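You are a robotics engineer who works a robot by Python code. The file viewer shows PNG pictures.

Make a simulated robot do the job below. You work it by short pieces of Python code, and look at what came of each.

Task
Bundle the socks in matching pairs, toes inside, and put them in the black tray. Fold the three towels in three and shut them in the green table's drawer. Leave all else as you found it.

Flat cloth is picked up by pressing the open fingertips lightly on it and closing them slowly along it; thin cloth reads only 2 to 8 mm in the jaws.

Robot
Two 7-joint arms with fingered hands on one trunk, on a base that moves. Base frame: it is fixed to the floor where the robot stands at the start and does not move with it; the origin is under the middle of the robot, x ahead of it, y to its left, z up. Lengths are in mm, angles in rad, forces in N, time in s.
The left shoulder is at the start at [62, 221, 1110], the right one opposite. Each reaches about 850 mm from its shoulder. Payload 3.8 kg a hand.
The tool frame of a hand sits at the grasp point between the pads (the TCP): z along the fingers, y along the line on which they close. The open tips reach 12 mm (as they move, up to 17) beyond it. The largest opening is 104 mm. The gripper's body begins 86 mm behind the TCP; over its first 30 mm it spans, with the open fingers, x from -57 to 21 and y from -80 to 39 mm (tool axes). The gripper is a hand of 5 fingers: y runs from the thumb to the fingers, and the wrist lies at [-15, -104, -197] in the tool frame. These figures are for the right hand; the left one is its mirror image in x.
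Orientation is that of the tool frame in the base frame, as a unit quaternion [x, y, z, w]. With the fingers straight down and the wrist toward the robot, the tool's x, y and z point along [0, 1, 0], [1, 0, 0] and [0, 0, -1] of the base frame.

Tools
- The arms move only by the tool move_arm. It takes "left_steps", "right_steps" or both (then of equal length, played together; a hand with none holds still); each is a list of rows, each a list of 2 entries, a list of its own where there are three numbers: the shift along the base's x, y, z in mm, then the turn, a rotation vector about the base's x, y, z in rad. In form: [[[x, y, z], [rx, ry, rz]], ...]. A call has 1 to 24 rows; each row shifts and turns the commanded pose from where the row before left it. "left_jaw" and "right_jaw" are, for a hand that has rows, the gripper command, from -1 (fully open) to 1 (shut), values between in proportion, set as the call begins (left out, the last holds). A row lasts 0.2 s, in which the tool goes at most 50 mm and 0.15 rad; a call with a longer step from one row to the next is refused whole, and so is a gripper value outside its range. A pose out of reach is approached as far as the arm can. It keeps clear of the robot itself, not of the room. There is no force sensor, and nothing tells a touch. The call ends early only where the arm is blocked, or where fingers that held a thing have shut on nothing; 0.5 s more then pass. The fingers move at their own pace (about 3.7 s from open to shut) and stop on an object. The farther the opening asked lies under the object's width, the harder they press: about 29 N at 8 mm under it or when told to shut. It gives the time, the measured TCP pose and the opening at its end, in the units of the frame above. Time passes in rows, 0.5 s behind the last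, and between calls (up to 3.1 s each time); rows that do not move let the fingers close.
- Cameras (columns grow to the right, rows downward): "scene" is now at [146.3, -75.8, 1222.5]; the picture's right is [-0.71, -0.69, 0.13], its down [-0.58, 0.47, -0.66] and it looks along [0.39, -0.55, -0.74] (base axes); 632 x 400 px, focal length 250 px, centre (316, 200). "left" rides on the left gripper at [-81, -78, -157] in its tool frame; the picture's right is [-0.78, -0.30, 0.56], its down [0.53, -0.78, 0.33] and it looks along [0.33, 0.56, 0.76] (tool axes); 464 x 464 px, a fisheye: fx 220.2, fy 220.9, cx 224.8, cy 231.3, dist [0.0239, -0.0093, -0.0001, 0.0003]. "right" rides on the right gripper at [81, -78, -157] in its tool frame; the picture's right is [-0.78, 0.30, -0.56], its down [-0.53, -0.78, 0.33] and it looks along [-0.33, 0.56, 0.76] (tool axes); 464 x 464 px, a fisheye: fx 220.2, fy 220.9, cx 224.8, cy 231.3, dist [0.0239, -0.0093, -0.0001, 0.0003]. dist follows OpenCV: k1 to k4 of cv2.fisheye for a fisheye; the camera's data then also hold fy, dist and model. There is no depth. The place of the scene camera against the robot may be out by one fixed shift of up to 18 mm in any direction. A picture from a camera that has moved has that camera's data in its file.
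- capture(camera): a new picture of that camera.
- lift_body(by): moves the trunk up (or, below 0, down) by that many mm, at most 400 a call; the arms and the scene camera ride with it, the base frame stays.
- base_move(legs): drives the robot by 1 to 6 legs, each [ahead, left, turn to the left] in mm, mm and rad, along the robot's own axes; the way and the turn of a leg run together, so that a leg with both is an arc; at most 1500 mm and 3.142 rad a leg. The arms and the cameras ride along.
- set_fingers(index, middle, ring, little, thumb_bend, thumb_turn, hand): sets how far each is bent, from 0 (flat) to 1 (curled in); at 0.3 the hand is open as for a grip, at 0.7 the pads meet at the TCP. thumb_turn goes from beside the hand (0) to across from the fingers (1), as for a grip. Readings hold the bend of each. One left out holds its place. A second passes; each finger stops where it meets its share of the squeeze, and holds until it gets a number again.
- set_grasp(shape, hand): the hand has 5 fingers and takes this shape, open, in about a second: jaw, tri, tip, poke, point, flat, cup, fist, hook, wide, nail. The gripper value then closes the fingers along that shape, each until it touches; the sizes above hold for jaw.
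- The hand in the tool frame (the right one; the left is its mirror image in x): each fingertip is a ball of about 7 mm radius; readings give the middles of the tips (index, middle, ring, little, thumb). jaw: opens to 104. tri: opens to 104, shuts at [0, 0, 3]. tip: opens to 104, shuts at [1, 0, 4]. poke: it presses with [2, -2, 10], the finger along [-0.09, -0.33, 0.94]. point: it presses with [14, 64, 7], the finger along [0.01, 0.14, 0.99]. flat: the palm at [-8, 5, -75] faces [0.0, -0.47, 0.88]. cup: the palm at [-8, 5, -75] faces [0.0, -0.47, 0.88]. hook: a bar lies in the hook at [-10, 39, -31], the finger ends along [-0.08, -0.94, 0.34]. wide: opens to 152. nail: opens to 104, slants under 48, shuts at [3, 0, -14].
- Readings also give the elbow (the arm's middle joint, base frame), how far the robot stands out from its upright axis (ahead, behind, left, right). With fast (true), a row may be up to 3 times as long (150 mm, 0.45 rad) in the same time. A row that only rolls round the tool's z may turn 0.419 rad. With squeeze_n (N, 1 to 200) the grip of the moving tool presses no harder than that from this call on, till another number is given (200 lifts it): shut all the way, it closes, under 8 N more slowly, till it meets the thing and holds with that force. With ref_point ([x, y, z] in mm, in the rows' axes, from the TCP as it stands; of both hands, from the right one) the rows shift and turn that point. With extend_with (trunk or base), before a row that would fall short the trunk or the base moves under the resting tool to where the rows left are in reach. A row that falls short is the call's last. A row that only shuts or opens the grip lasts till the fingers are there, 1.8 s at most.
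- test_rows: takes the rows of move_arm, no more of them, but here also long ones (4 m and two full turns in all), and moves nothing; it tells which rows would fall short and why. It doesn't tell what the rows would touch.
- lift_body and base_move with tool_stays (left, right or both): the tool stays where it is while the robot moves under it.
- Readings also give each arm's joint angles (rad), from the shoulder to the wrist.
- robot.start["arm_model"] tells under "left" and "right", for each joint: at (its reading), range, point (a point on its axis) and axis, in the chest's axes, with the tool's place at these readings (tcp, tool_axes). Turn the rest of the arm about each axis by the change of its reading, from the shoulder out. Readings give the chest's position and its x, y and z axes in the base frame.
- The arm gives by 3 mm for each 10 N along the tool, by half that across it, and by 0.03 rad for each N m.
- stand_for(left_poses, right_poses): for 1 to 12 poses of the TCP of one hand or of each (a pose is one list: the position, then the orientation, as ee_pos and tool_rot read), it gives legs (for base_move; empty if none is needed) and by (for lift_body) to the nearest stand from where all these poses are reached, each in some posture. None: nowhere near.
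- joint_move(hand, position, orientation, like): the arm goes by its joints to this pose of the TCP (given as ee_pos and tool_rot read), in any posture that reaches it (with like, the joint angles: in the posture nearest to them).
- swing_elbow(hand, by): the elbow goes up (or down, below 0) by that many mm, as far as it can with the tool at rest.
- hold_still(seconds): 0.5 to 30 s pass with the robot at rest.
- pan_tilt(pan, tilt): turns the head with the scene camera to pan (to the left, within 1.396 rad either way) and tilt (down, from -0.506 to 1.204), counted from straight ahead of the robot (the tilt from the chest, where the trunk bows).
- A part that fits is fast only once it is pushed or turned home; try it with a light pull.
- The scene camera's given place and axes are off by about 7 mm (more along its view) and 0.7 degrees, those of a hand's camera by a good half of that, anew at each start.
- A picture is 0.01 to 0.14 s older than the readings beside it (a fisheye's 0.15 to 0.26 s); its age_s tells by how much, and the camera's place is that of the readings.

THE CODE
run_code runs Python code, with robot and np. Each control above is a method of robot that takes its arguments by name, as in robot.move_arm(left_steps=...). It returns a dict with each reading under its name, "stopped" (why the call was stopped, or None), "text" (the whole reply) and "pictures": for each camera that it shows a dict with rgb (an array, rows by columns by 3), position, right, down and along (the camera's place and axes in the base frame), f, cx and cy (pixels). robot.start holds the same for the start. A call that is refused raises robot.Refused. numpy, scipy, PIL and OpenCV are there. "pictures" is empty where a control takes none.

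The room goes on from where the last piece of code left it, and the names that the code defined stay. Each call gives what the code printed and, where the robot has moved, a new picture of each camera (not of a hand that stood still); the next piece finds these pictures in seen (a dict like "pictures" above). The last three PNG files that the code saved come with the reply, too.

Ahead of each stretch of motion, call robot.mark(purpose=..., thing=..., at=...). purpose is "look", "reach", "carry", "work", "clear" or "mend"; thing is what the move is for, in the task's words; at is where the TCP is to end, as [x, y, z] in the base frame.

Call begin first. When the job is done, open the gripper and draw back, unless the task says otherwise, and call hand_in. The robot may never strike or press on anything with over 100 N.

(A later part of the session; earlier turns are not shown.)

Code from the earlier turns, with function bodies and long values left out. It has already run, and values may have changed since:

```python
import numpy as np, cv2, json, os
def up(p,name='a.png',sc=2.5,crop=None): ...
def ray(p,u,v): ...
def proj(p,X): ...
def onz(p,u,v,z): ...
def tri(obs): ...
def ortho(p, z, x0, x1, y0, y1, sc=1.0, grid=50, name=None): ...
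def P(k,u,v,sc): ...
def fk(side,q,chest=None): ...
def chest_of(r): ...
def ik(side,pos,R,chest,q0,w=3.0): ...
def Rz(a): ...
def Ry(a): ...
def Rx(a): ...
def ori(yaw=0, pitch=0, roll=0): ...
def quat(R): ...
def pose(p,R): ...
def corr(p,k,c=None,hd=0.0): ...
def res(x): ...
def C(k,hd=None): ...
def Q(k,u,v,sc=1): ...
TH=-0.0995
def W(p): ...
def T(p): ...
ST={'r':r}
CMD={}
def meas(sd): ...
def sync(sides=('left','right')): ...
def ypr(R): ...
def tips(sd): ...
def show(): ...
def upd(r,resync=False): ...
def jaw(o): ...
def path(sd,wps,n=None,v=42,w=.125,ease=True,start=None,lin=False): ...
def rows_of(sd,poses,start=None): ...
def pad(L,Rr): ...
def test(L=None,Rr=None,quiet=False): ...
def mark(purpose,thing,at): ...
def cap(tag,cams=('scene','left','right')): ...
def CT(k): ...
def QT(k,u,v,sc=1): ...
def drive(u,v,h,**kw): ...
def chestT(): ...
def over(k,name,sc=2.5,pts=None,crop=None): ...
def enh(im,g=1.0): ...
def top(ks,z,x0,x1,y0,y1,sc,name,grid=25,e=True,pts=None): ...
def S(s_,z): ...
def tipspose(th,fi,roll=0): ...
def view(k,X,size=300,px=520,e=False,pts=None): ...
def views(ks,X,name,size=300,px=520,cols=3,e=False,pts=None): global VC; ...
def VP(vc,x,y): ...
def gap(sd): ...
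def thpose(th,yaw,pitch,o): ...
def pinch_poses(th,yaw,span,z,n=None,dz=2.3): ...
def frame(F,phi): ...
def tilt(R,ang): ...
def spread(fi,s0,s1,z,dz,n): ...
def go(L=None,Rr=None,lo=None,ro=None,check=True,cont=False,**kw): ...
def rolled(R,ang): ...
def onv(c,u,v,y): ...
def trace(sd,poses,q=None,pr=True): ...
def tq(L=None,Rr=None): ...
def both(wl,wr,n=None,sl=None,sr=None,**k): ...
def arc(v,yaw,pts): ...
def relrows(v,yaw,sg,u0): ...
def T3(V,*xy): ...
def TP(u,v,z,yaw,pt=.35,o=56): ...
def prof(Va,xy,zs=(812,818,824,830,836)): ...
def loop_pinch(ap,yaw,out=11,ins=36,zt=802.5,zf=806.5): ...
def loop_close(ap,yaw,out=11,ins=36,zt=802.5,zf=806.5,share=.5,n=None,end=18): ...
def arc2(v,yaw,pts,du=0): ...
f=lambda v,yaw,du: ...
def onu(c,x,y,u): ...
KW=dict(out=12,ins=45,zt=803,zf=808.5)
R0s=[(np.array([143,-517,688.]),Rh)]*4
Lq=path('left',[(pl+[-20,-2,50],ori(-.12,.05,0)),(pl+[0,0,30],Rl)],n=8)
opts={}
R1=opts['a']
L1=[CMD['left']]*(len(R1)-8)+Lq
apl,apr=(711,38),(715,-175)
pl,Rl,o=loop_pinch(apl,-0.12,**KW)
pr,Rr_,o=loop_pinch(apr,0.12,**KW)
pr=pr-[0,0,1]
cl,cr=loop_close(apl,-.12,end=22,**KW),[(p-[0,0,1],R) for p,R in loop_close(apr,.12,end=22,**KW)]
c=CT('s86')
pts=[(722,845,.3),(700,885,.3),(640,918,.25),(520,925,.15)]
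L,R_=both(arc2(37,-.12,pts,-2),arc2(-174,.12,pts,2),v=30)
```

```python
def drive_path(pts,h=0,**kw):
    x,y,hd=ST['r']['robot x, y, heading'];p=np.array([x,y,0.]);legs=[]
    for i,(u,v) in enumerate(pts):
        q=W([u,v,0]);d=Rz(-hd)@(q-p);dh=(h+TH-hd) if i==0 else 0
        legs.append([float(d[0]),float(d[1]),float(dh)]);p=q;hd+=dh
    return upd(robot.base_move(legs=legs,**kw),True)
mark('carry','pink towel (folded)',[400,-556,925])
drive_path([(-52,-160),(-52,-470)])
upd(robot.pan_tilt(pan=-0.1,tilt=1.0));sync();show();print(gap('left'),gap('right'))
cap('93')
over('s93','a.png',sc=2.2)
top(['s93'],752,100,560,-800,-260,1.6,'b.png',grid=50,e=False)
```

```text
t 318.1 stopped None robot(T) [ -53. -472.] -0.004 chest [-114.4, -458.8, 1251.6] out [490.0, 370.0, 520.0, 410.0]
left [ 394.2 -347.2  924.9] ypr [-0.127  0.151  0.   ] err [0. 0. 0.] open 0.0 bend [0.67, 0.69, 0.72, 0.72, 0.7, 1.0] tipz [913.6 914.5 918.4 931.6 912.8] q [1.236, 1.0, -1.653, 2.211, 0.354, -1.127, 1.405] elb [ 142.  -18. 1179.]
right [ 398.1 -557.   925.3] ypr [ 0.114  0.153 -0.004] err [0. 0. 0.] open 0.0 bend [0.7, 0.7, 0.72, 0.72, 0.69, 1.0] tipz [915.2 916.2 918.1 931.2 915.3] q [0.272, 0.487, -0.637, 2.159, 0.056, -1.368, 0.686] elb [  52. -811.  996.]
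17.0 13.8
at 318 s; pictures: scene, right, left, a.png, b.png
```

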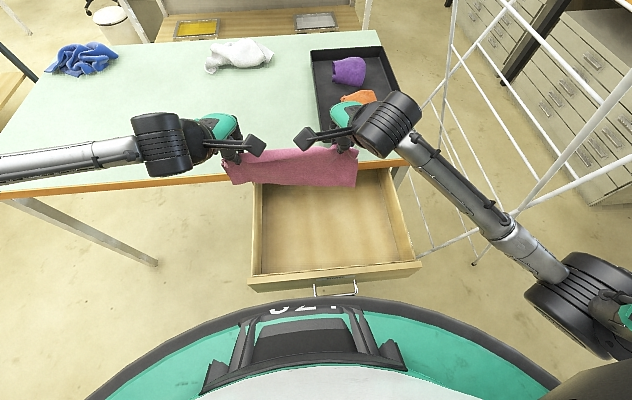

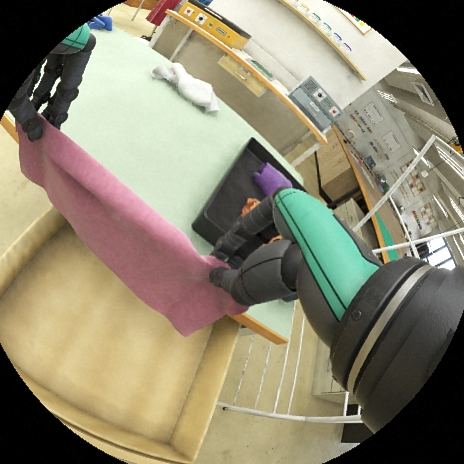

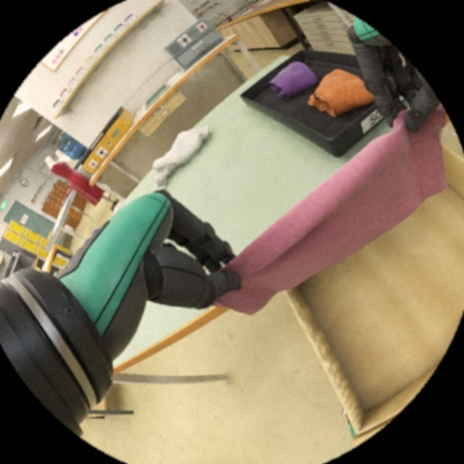

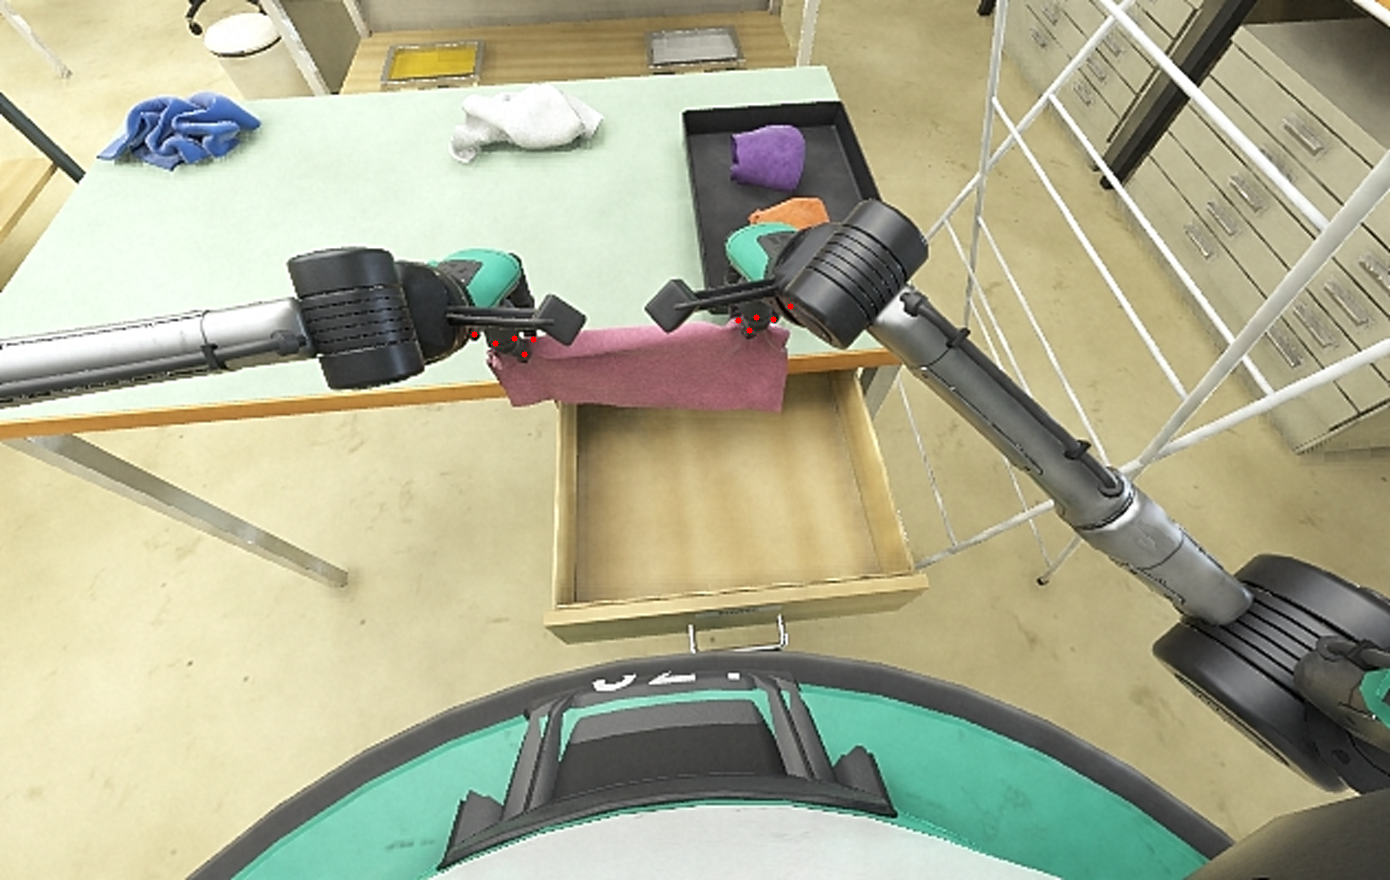

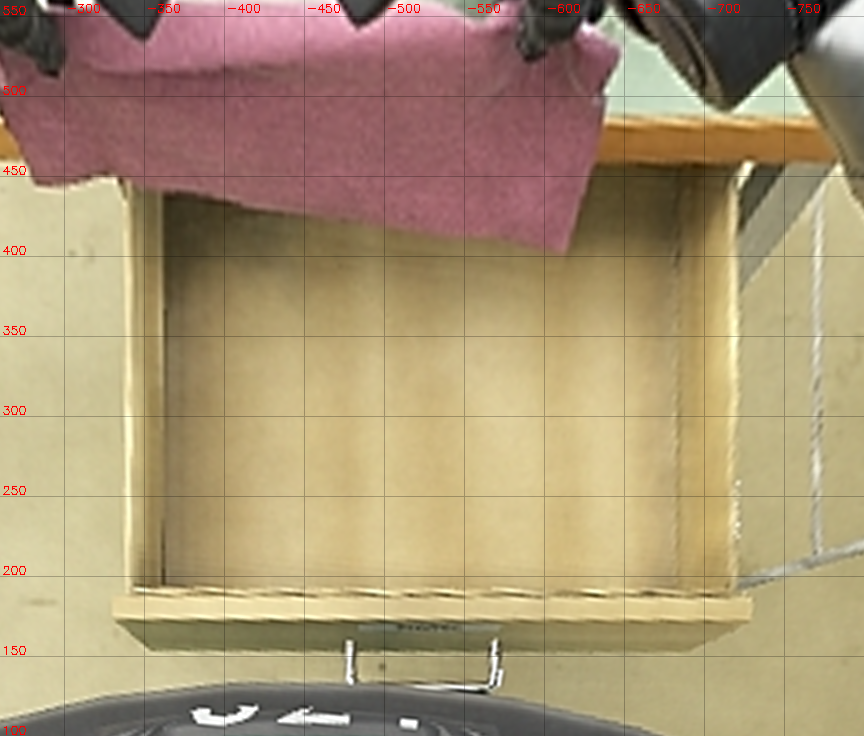

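```python
S,Lc,Rc=CT('s93'),CT('l93'),CT('r93')
print(S['position'])
print('R bottom',tri([(S,781/2.2,411/2.2),(Rc,186,335),(Lc,445,190)]))
print('L bottom',tri([(S,512/2.2,407/2.2),(Lc,250,315)]))
for z in(650,655,660,665,670):
    print(z,onz(S,577/2.2,500/2.2,z).round(0),onz(S,861/2.2,490/2.2,z).round(0))
V=views(['s93','r93'],[215,-700,690],'a.png',size=260,px=700,cols=2,e=True)
V2=views(['s93','l93'],[215,-360,690],'b.png',size=260,px=700,cols=2,e=True)
V3=views(['l92','r92','l93','r93'],[450,-400,860],'c.png',size=500,px=600,cols=2,e=True)
```

```text
[  46.22549688 -477.5954999  1326.57218975]
R bottom (array([ 361.6, -598.8,  813.8]), [1.9, 1.7, 3.0])
L bottom (array([ 392.6, -306.3,  824.9]), [1.0, 1.0])
650 [ 354. -344.  650.] [ 329. -724.  650.]
655 [ 351. -345.  655.] [ 327. -722.  655.]
660 [ 349. -346.  660.] [ 325. -720.  660.]
665 [ 347. -347.  665.] [ 323. -719.  665.]
670 [ 345. -348.  670.] [ 321. -717.  670.]
at 318 s; pictures: a.png, b.png, c.png
```

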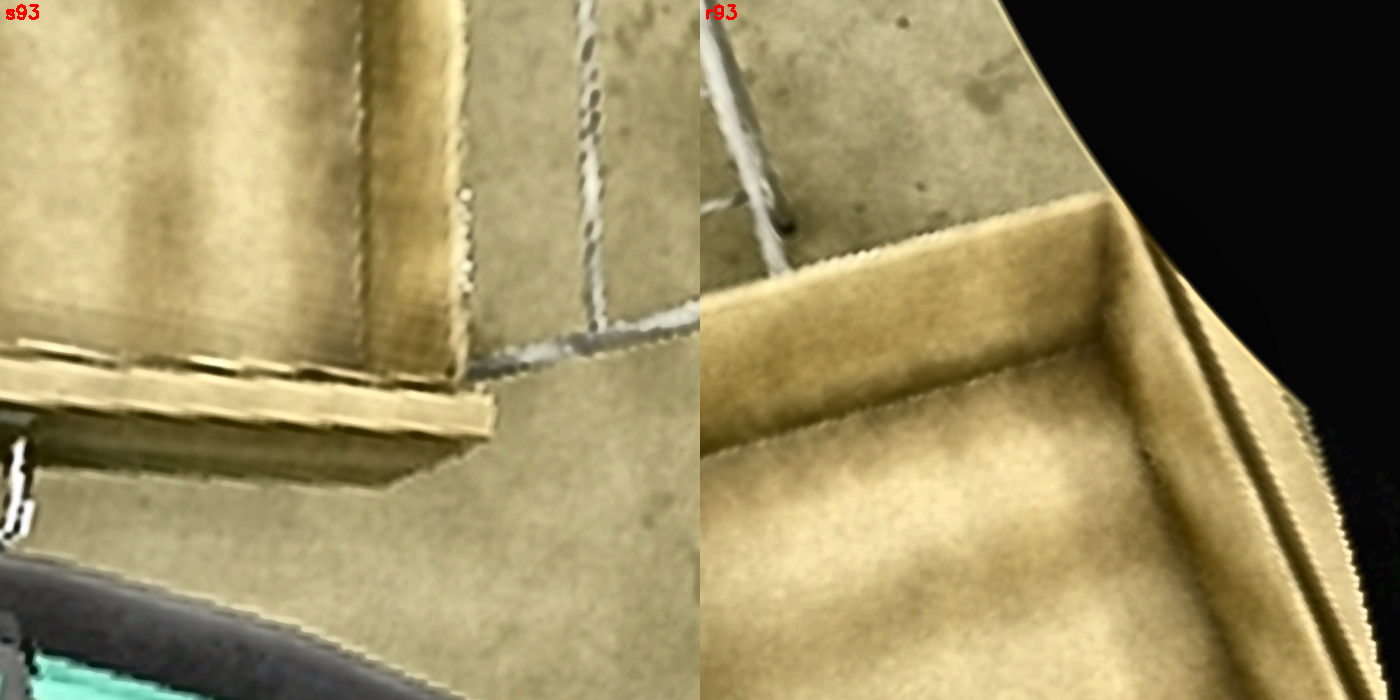

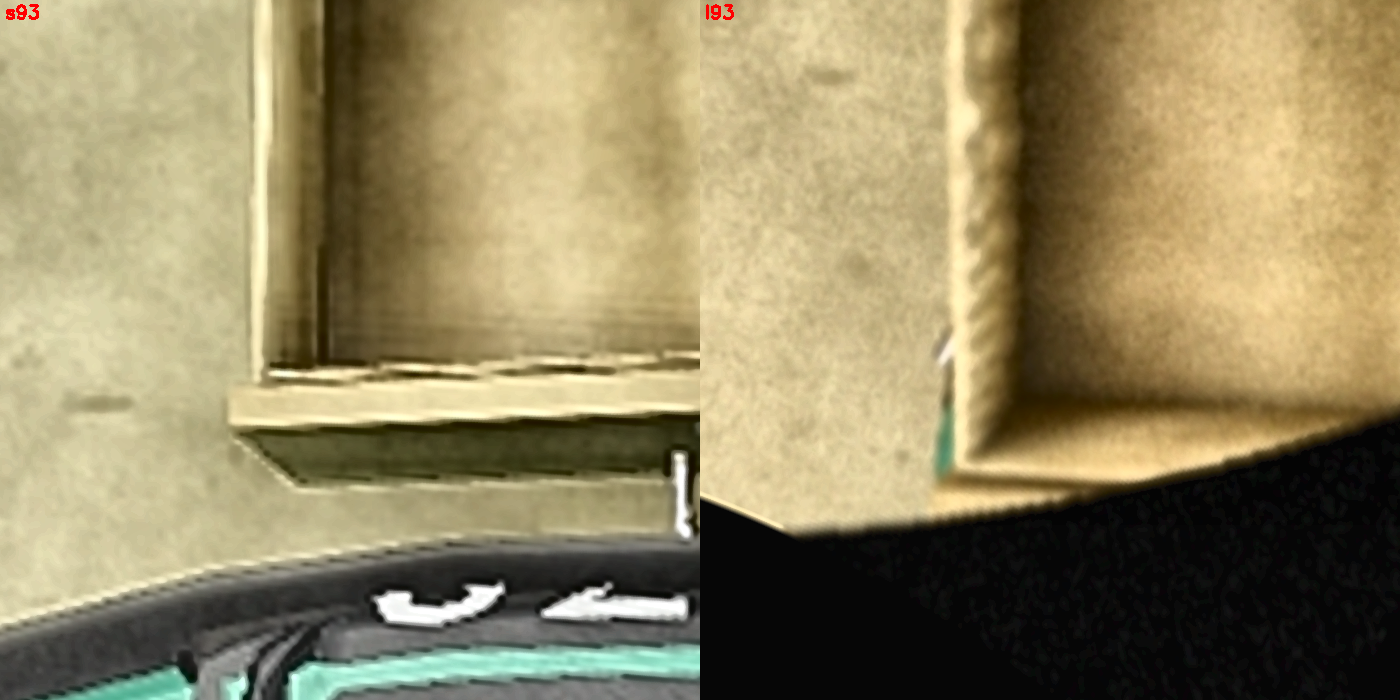

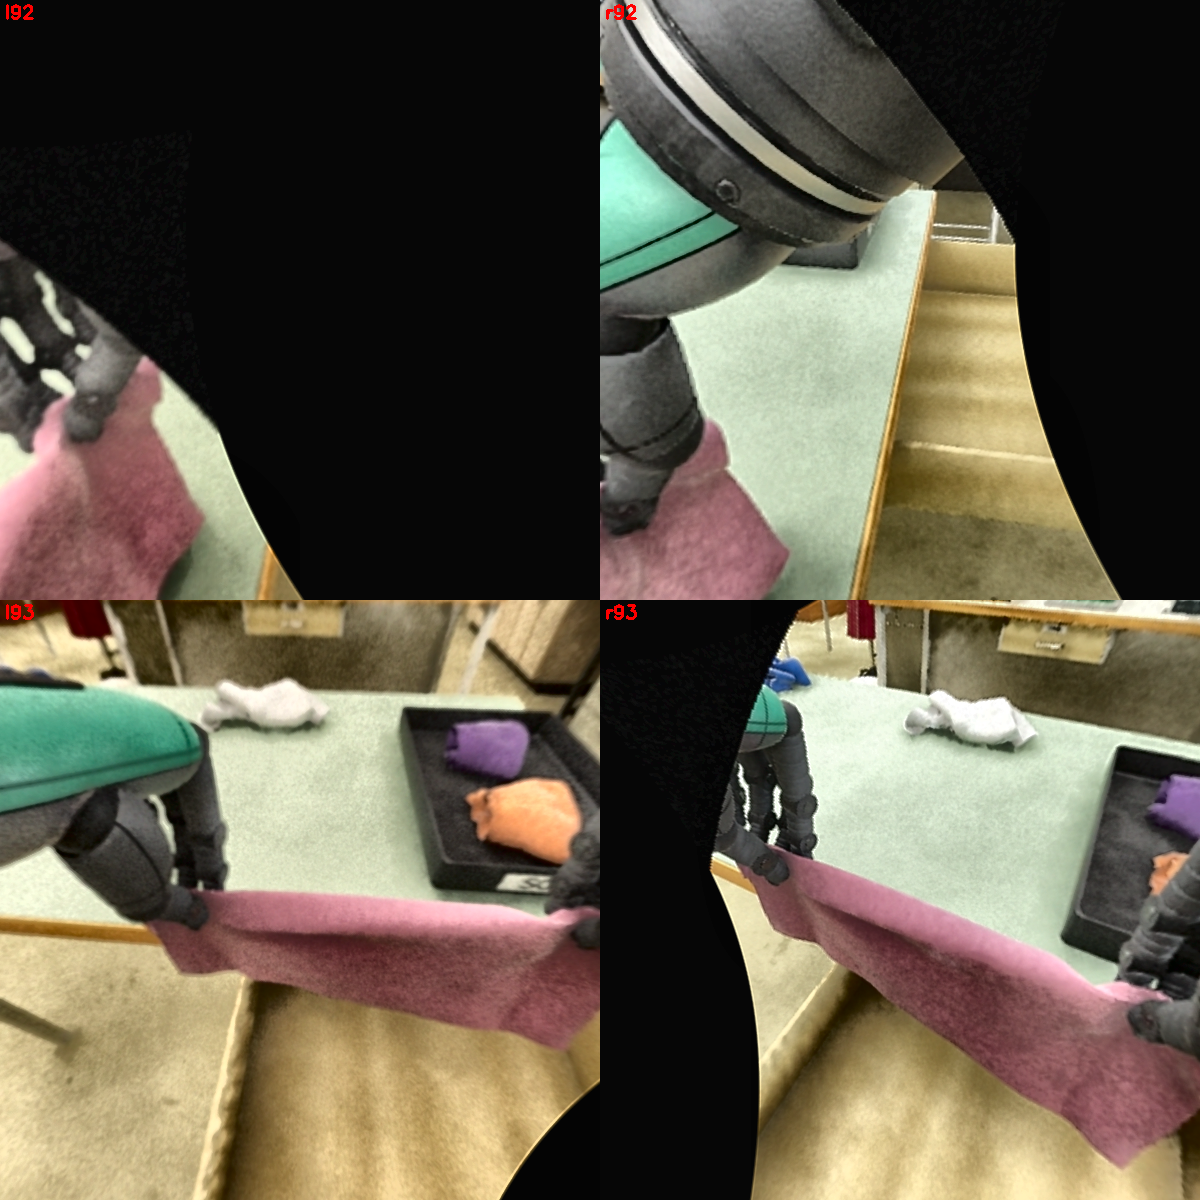

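```python
print('R top inner corner',T3(V,(455,378),(1110,203)))
print('L top inner corner',T3(V2,(268,371),(970,458)))
print('L front panel top corner',T3(V2,(232,395),(935,484)))
for z in(650,655,660,665,670):
    print(z,'Rfloor r',onz(*VP(V,1102,337),z).round(0),onz(*VP(V,700,455),z).round(0),'s',onz(*VP(V,362,200),z).round(0),'| Lfloor l',onz(*VP(V2,1017,400),z).round(0),'s',onz(*VP(V2,325,200),z).round(0), 'r92',onz(*VP(V3,970,293),z).round(0))
```

```text
R top inner corner (array([ 190.3, -713.9,  753.7]), [1.8, 1.8])
L top inner corner (array([ 191.8, -343.8,  754.4]), [0.3, 0.3])
L front panel top corner (array([ 183.4, -332.5,  756.8]), [0.1, 0.1])
650 Rfloor r [ 185. -721.  650.] [ 352. -720.  650.] s [ 288. -719.  650.] | Lfloor l [ 185. -341.  650.] s [ 289. -343.  650.] r92 [ 374. -729.  650.]
655 Rfloor r [ 186. -718.  655.] [ 351. -717.  655.] s [ 286. -718.  655.] | Lfloor l [ 187. -342.  655.] s [ 287. -344.  655.] r92 [ 374. -722.  655.]
660 Rfloor r [ 188. -716.  660.] [ 350. -715.  660.] s [ 285. -716.  660.] | Lfloor l [ 188. -342.  660.] s [ 285. -345.  660.] r92 [ 374. -714.  660.]
665 Rfloor r [ 189. -713.  665.] [ 350. -712.  665.] s [ 283. -714.  665.] | Lfloor l [ 189. -343.  665.] s [ 283. -346.  665.] r92 [ 375. -707.  665.]
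670 Rfloor r [ 190. -710.  670.] [ 349. -709.  670.] s [ 281. -712.  670.] | Lfloor l [ 190. -344.  670.] s [ 281. -347.  670.] r92 [ 375. -699.  670.]
at 318 s; pictures: none, as the robot has not moved
```

```python
def arc3(v0,v1,yaw,pts,du=0): return [((u+du,v0+(v1-v0)*s,z),ori(yaw,t,0)) for u,z,t,s in pts]
pts=[(340,905,.13,.6),(280,850,.1,1),(256,785,.08,1),(268,752,.02,1),(300,726,-.12,1),(335,704,-.28,1),(356,690,-.35,1)]
mark('carry','pink towel into the drawer',[356,-634,690])
L,R_=both(arc3(-347,-424,-.12,pts,-2),arc3(-557,-635,.12,pts,2),v=28)
go(L,R_);show();print(gap('left'),gap('right'))
cap('94')
V=views(['l94','r94'],[330,-529,675],'b.png',size=420,px=760,cols=2,e=True)
top(['s94'],670,170,560,-760,-300,2,'a.png',grid=50,e=True)
```

```text
t 321.5 stopped None robot(T) [ -53. -472.] -0.004 chest [-114.2, -459.0, 1251.8] out [480.0, 370.0, 390.0, 420.0]
left [ 352.8 -424.8  689.5] ypr [-0.119 -0.353 -0.   ] err [-1.2 -0.8 -0.5] open 0.0 bend [0.68, 0.7, 0.72, 0.72, 0.7, 1.0] tipz [675.9 675.6 682.9 695.  681.5] q [1.0, 0.417, -1.778, 1.393, 0.707, -0.944, 1.241] elb [ 197. -156. 1084.]
right [ 357.1 -634.   689.3] ypr [ 0.119 -0.354  0.002] err [-0.9  1.  -0.7] open 0.0 bend [0.7, 0.7, 0.72, 0.72, 0.69, 1.0] tipz [676.4 677.4 682.7 694.  684.1] q [0.267, 0.476, -0.677, 1.496, 0.382, -1.131, 0.475] elb [  51. -807.  994.]
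15.8 15.5
at 322 s; pictures: scene, right, left, b.png, a.png
```

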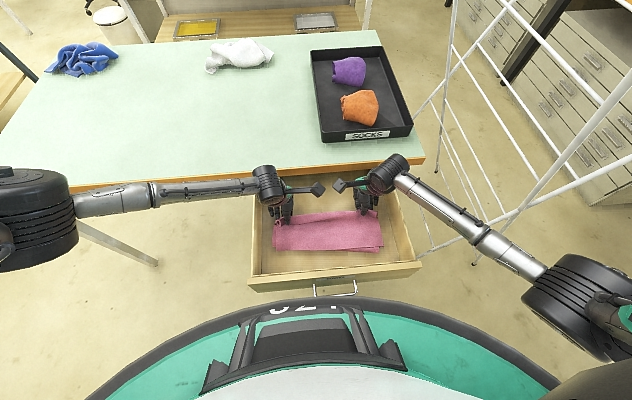

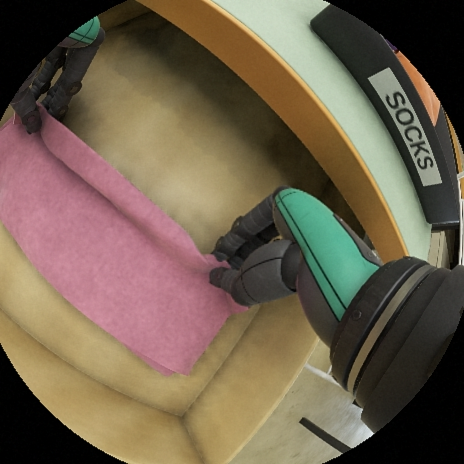

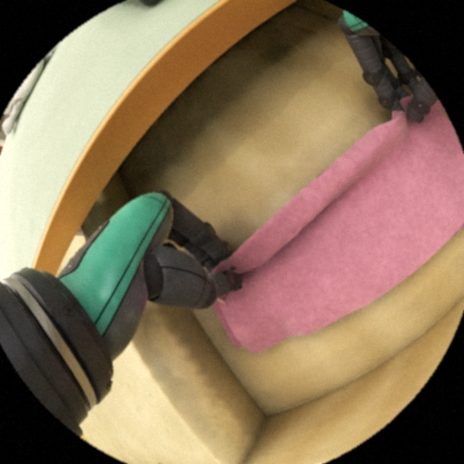

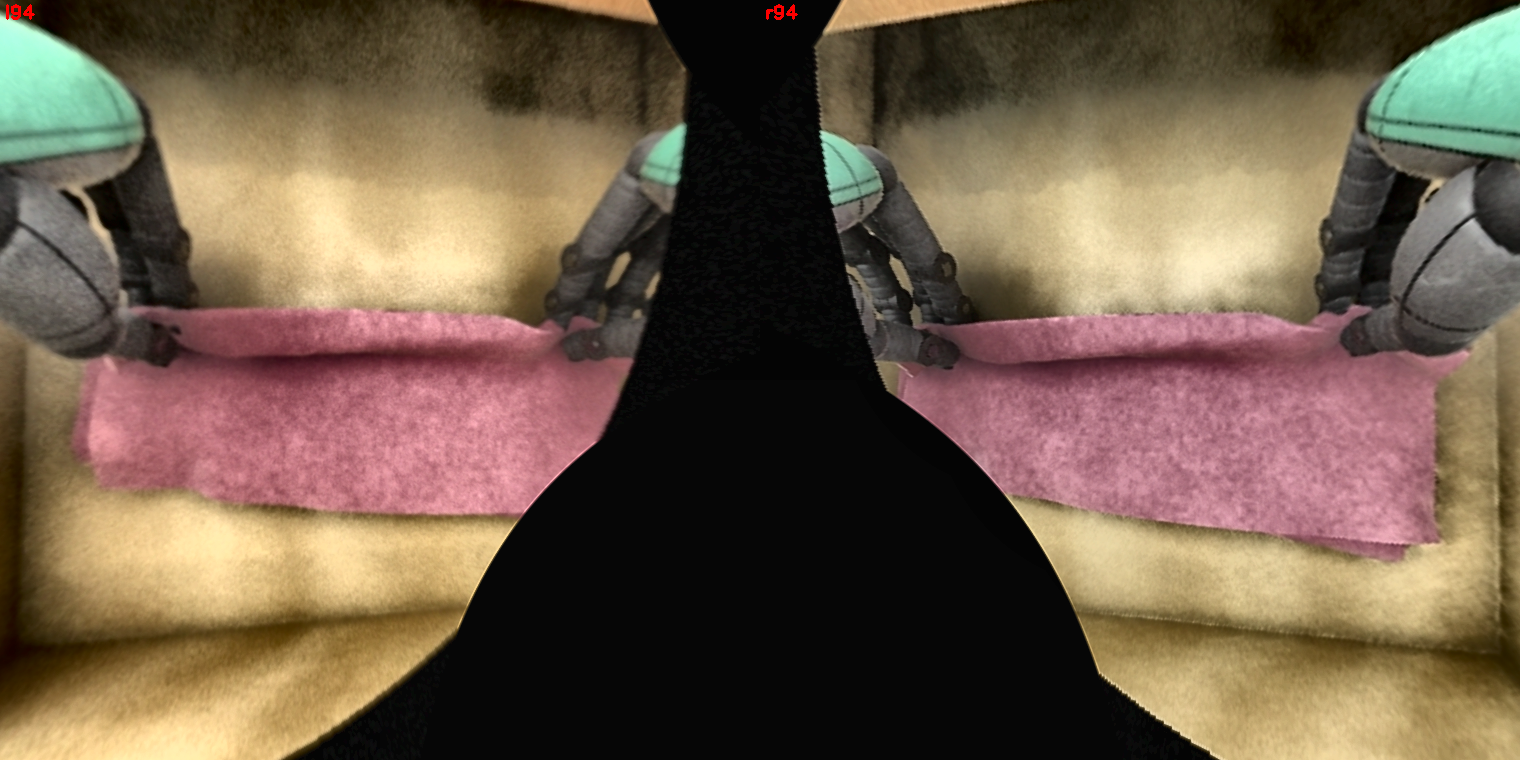

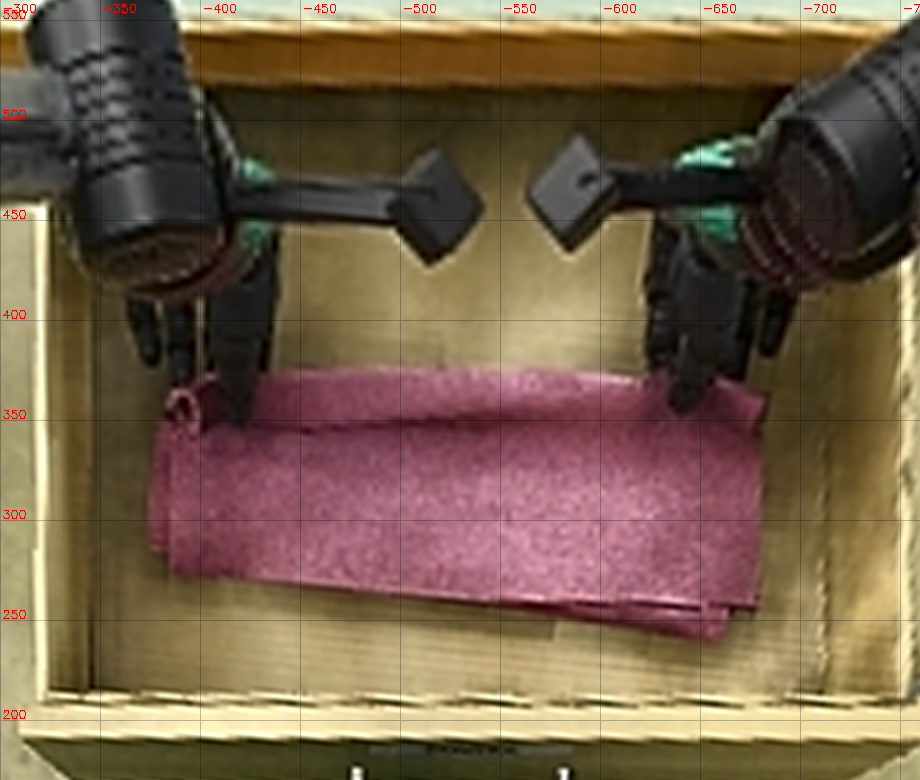

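```python
mark('clear','pink towel',[350,-634,735])
pts=[(356,689,-.35),(356,689,-.33),(359,690,-.28),(366,693,-.18),(372,702,-.06),(370,718,.06),(358,733,.18),(345,738,.28)]
f=lambda v,yaw,du:[(np.array(p,float),R) for p,R in arc2(v,yaw,pts,du)]
go(f(-424,-.12,-2),f(-635,.12,2),lo=22,ro=22,cont=True);show()
cap('95')
V=views(['l95','r95'],[340,-529,675],'b.png',size=420,px=760,cols=2,e=True)
top(['s95'],672,170,560,-760,-300,2,'a.png',grid=50,e=True)
top(['l95','r95'],668,200,620,-740,-320,1.8,'c.png',grid=50,e=True)
```

```text
t 324.2 stopped None robot(T) [ -53. -472.] -0.004 chest [-114.3, -458.9, 1251.2] out [450.0, 370.0, 430.0, 440.0]
left [ 342.2 -423.6  739.2] ypr [-0.122  0.28  -0.   ] err [-0.8  0.4  1.2] open 22.6 bend [0.62, 0.62, 0.62, 0.62, 0.62, 1.0] tipz [733.6 733.4 737.4 749.7 724. ] q [0.843, 0.6, -1.847, 1.787, -0.328, -1.162, 1.843] elb [ 151. -106. 1064.]
right [ 345.6 -635.2  738.3] ypr [0.118 0.278 0.   ] err [-1.4 -0.2  0.3] open 23.3 bend [0.61, 0.62, 0.62, 0.61, 0.61, 1.0] tipz [732.2 734.  736.6 748.4 722.3] q [-0.225, 0.564, -0.494, 1.874, -0.349, -0.597, 0.888] elb [ -74. -833.  998.]
at 324 s; pictures: scene, right, left, b.png, a.png, c.png
```

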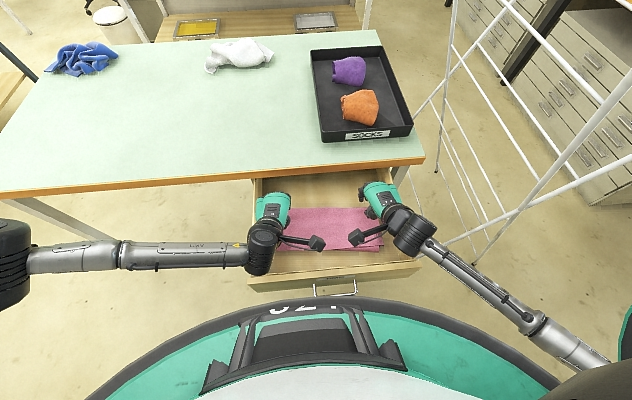

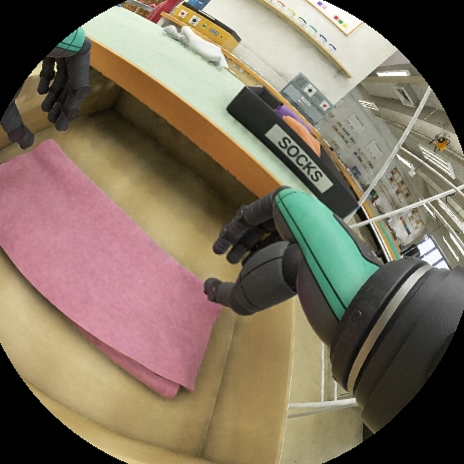

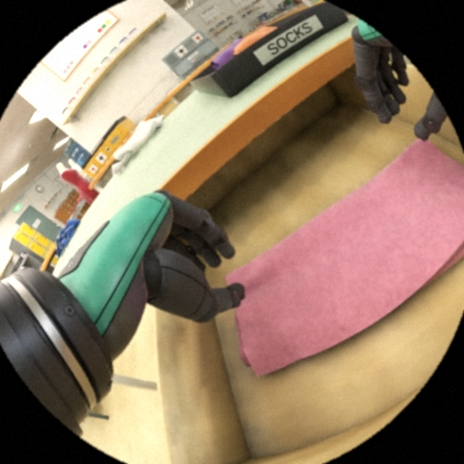

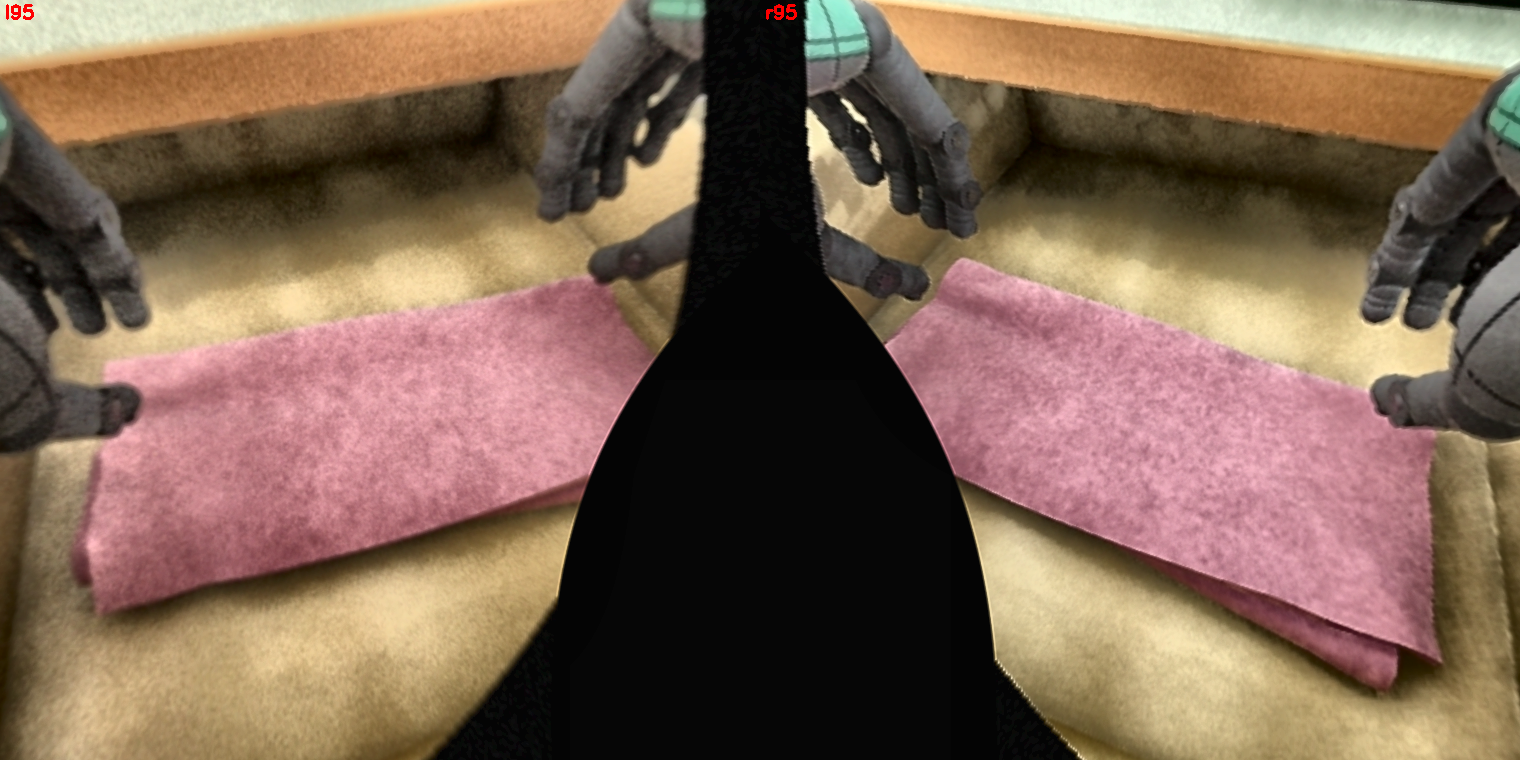

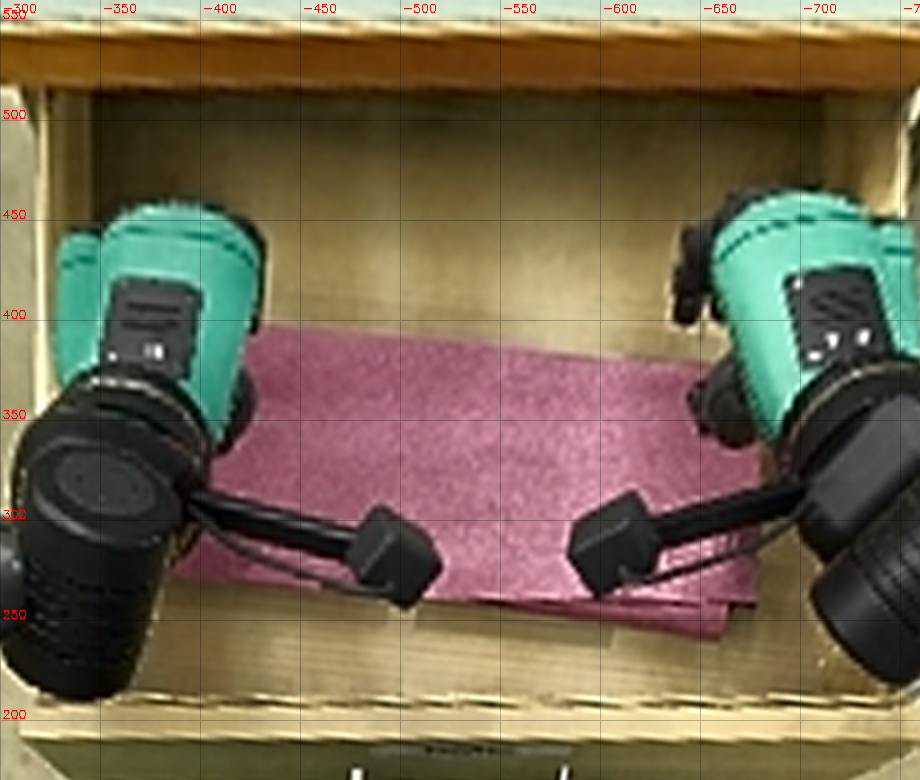

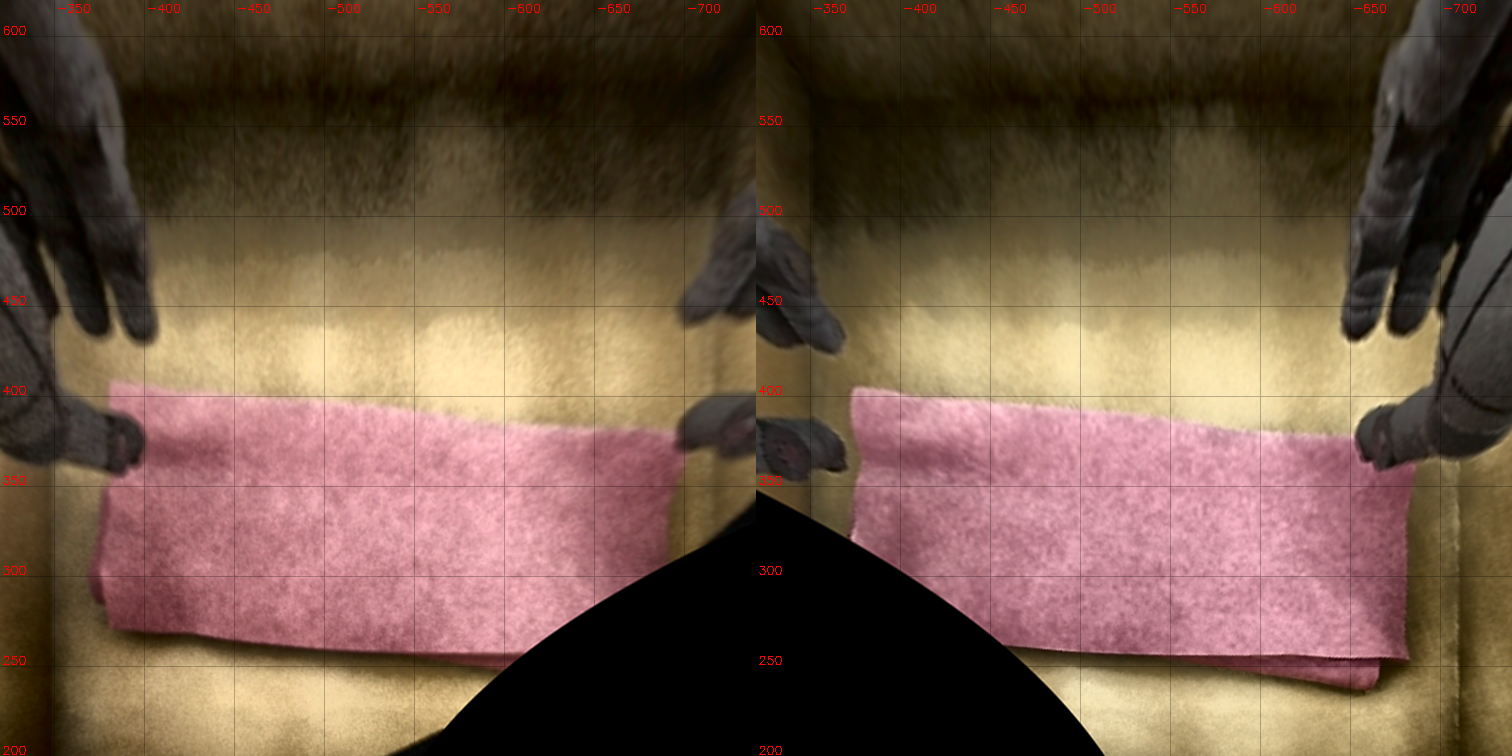

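```python
V1=views(['s95','l95','r95'],[270,-385,675],'a.png',size=130,px=520,cols=3,e=True)
V2=views(['s95','l95','r95'],[255,-660,675],'b.png',size=130,px=520,cols=3,e=True)
V3=views(['s94','l94','r94'],[255,-660,675],'c.png',size=130,px=520,cols=3,e=True)
```

```text
at 324 s; pictures: a.png, b.png, c.png
```

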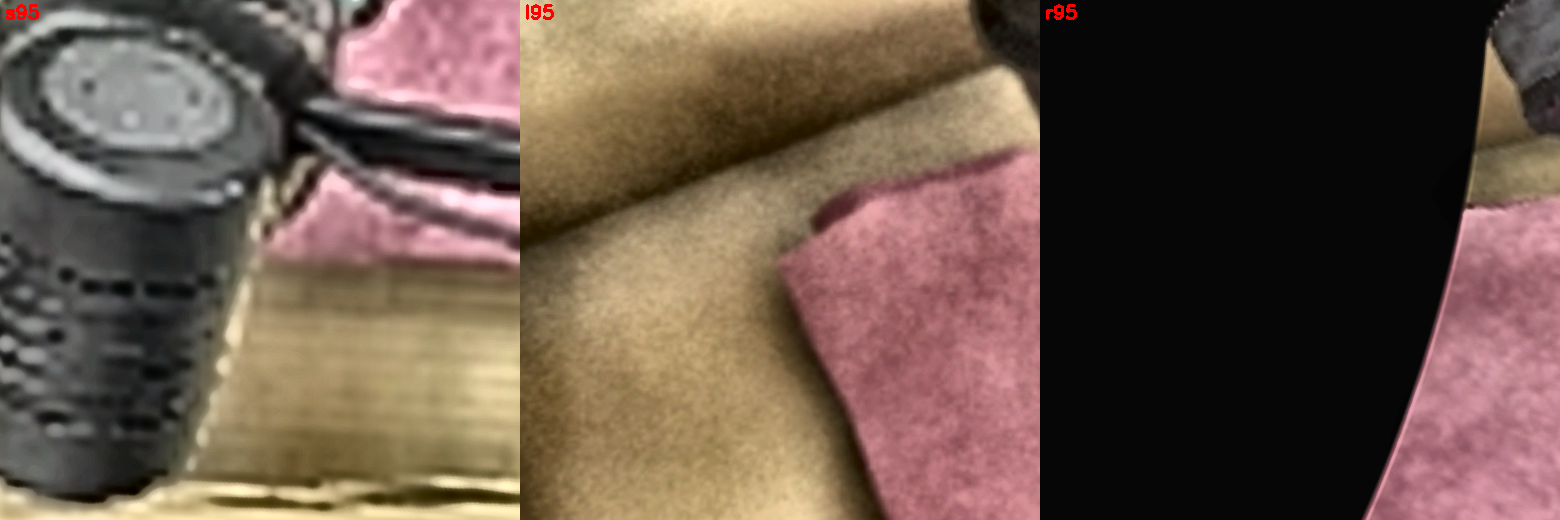

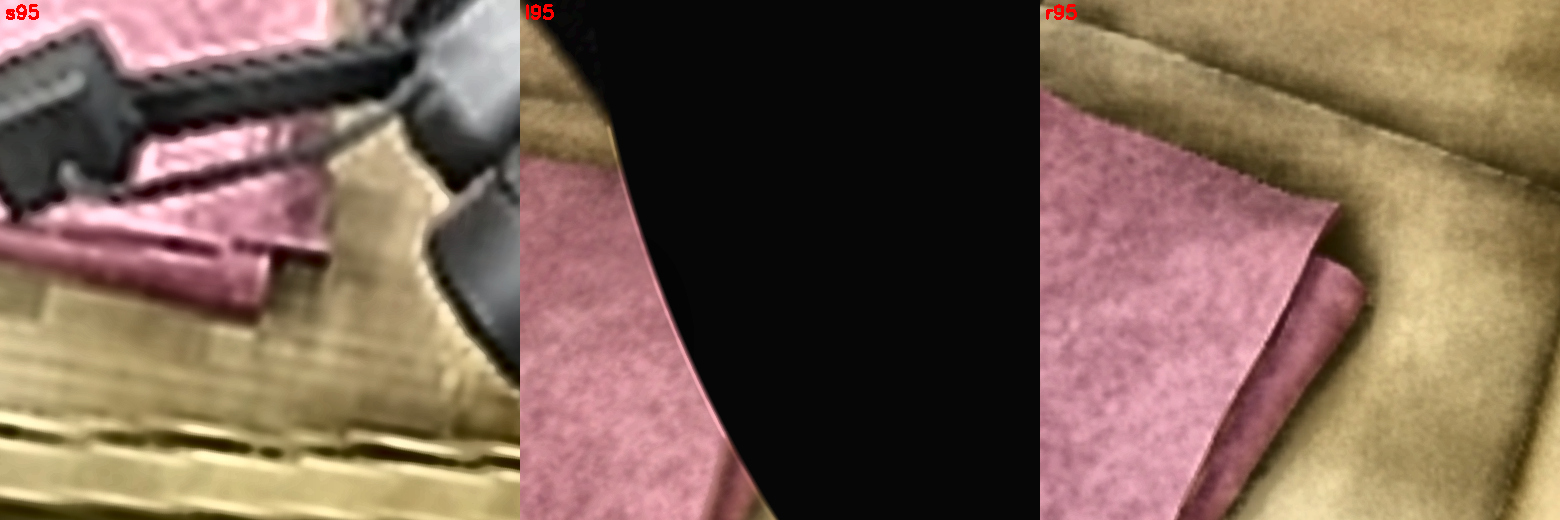

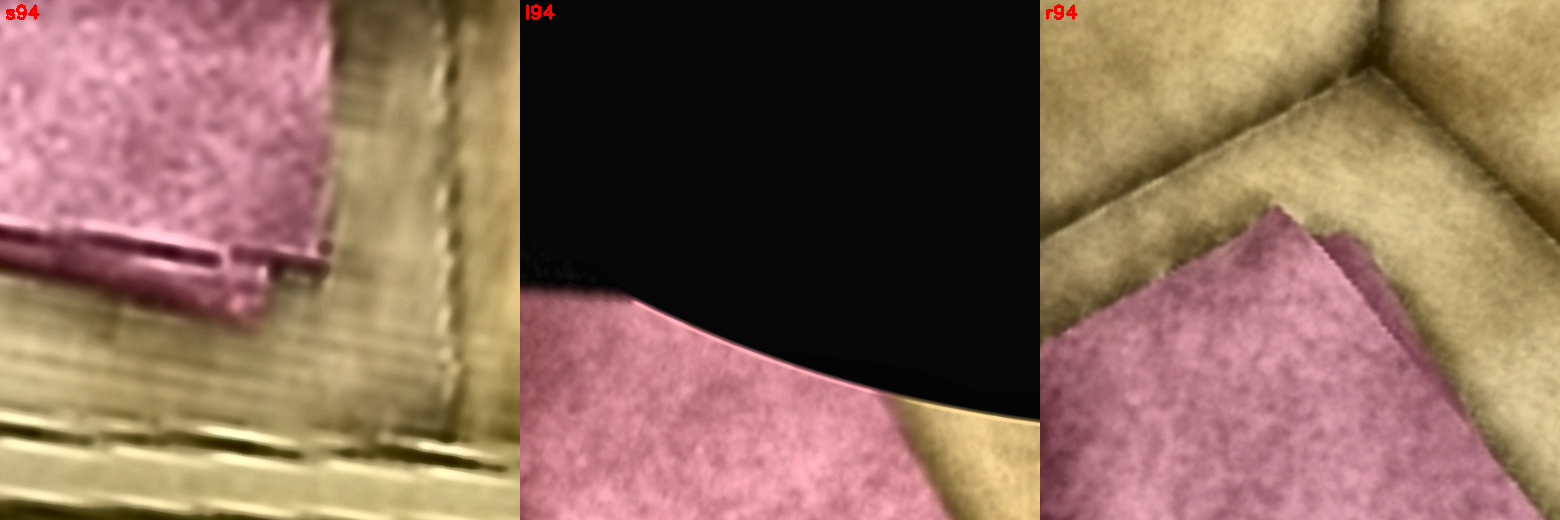

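```python
print('R corner',tri([VP(V2,330,250),VP(V2,1339,204),VP(V3,1277,205)]))
print('R loop end',tri([VP(V2,255,318),VP(V2,1367,290),VP(V3,1350,237)]))
for z in(670,675,680,685,690):
    print(z,'edge r95',onz(*VP(V2,1280,315),z).round(0),'r94',onz(*VP(V3,1375,305),z).round(0),'s',onz(*VP(V2,170,240),z).round(0))
V4=views(['s94','l94','l95'],[270,-400,675],'a.png',size=130,px=520,cols=3,e=True)
```

```text
R corner (array([ 253.2, -674.1,  683.4]), [3.3, 2.6, 1.8])
R loop end (array([ 238.8, -659.7,  672.7]), [1.6, 2.1, 0.7])
670 edge r95 [ 254. -646.  670.] r94 [ 246. -641.  670.] s [ 260. -638.  670.]
675 edge r95 [ 253. -644.  675.] r94 [ 248. -639.  675.] s [ 258. -637.  675.]
680 edge r95 [ 252. -642.  680.] r94 [ 250. -637.  680.] s [ 257. -636.  680.]
685 edge r95 [ 251. -640.  685.] r94 [ 252. -634.  685.] s [ 255. -634.  685.]
690 edge r95 [ 250. -639.  690.] r94 [ 254. -632.  690.] s [ 253. -633.  690.]
at 324 s; pictures: a.png
```

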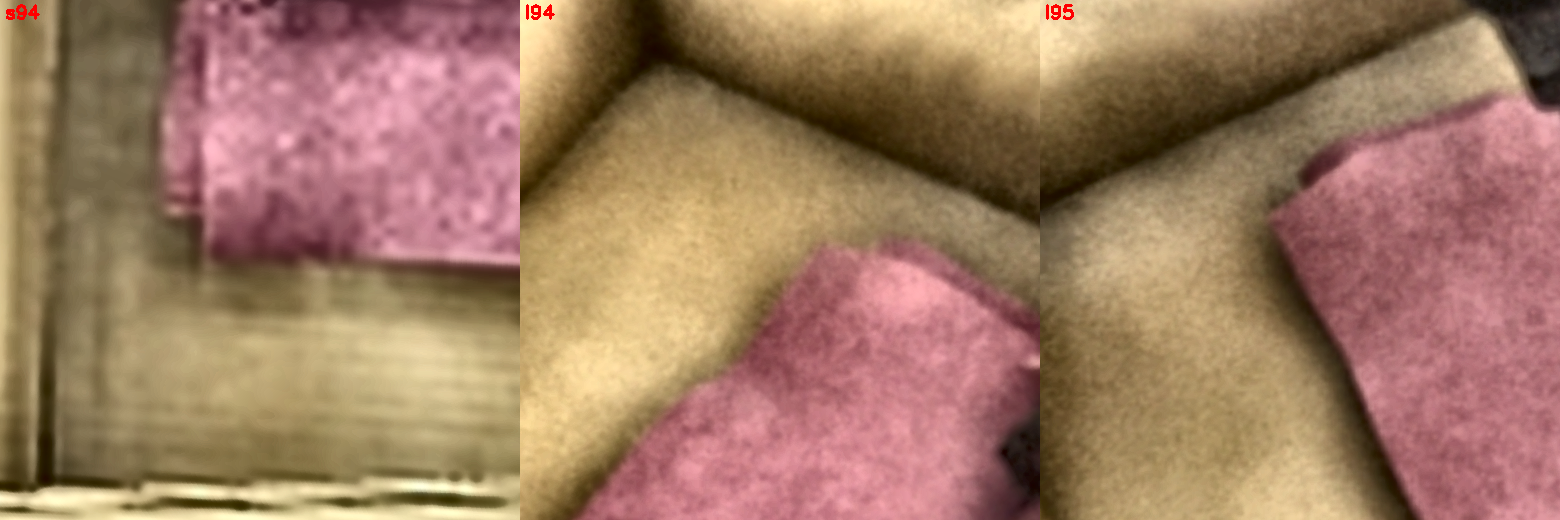

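```python
print('L corner',T3(V4,(205,258),(823,245),(1268,217)))
print('L loop end',T3(V4,(165,210),(895,240),(1302,180)))
for z in(665,670,675,680,685):
    print(z,'edge l95',onz(*VP(V4,1325,315),z).round(0),'l94',onz(*VP(V4,765,322),z).round(0),'s',onz(*VP(V4,300,260),z).round(0))
wl=[TP(275,-408,716,-.2,.12,46),TP(256,-403,698,-.3,.08,46),TP(254,-402,684,-.3,.08,46)]
wr=[TP(262,-655,718,.3,.12,46),TP(240,-666,704,.48,.04,46),TP(238,-667,692,.5,.04,46)]
L,R_=both(wl,wr,v=25);print(test(L,R_),L[-1][0],R_[-1][0])
mark('mend','pink towel: top edge',wr[-1][0])
go(L,R_,lo=46,ro=46);show();print(tips('left')[4],tips('right')[4])
cap('96')
views(['l96','r96','s96'],[270,-400,680],'a.png',size=150,px=520,cols=3,e=True)
views(['r96','l96','s96'],[255,-660,685],'b.png',size=150,px=520,cols=3,e=True)
```

```text
L corner (array([ 273.4, -383.3,  665.4]), [1.8, 1.9, 3.5])
L loop end (array([ 288.8, -372.4,  661. ]), [1.5, 1.6, 1.9])
665 edge l95 [ 270. -412.  665.] l94 [ 273. -413.  665.] s [ 273. -409.  665.]
670 edge l95 [ 269. -414.  670.] l94 [ 274. -415.  670.] s [ 271. -410.  670.]
675 edge l95 [ 268. -416.  675.] l94 [ 276. -417.  675.] s [ 269. -410.  675.]
680 edge l95 [ 267. -418.  680.] l94 [ 277. -419.  680.] s [ 268. -411.  680.]
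685 edge l95 [ 265. -420.  685.] l94 [ 278. -422.  685.] s [ 266. -411.  685.]
test: every row is in reach
True [ 282.30122229 -410.75459396  696.88624679] [ 264.18358889 -652.6958402   703.6968804 ]
t 326.6 stopped None robot(T) [ -53. -472.] -0.004 chest [-114.3, -458.8, 1252.1] out [400.0, 370.0, 450.0, 520.0]
left [ 283.1 -410.7  697.3] ypr [-0.301  0.077 -0.   ] err [0.8 0.  0.4] open 45.8 bend [0.53, 0.52, 0.52, 0.52, 0.53, 1.0] tipz [688.  688.5 692.4 704.6 684.9] q [0.848, 0.663, -1.92, 1.805, -0.202, -0.963, 1.712] elb [ 144.  -90. 1071.]
right [ 263.1 -652.7  703.4] ypr [0.501 0.044 0.003] err [-1.   0.  -0.3] open 45.4 bend [0.53, 0.53, 0.52, 0.52, 0.53, 1.0] tipz [693.4 695.  696.3 709.  692. ] q [-0.11, 0.937, -0.752, 1.906, 0.154, -0.49, 0.585] elb [ -39. -912. 1060.]
[ 253.7009723  -401.5902248   691.92990187] [ 235.98193541 -667.09019725  698.95050852]
at 327 s; pictures: scene, right, left, a.png, b.png
```

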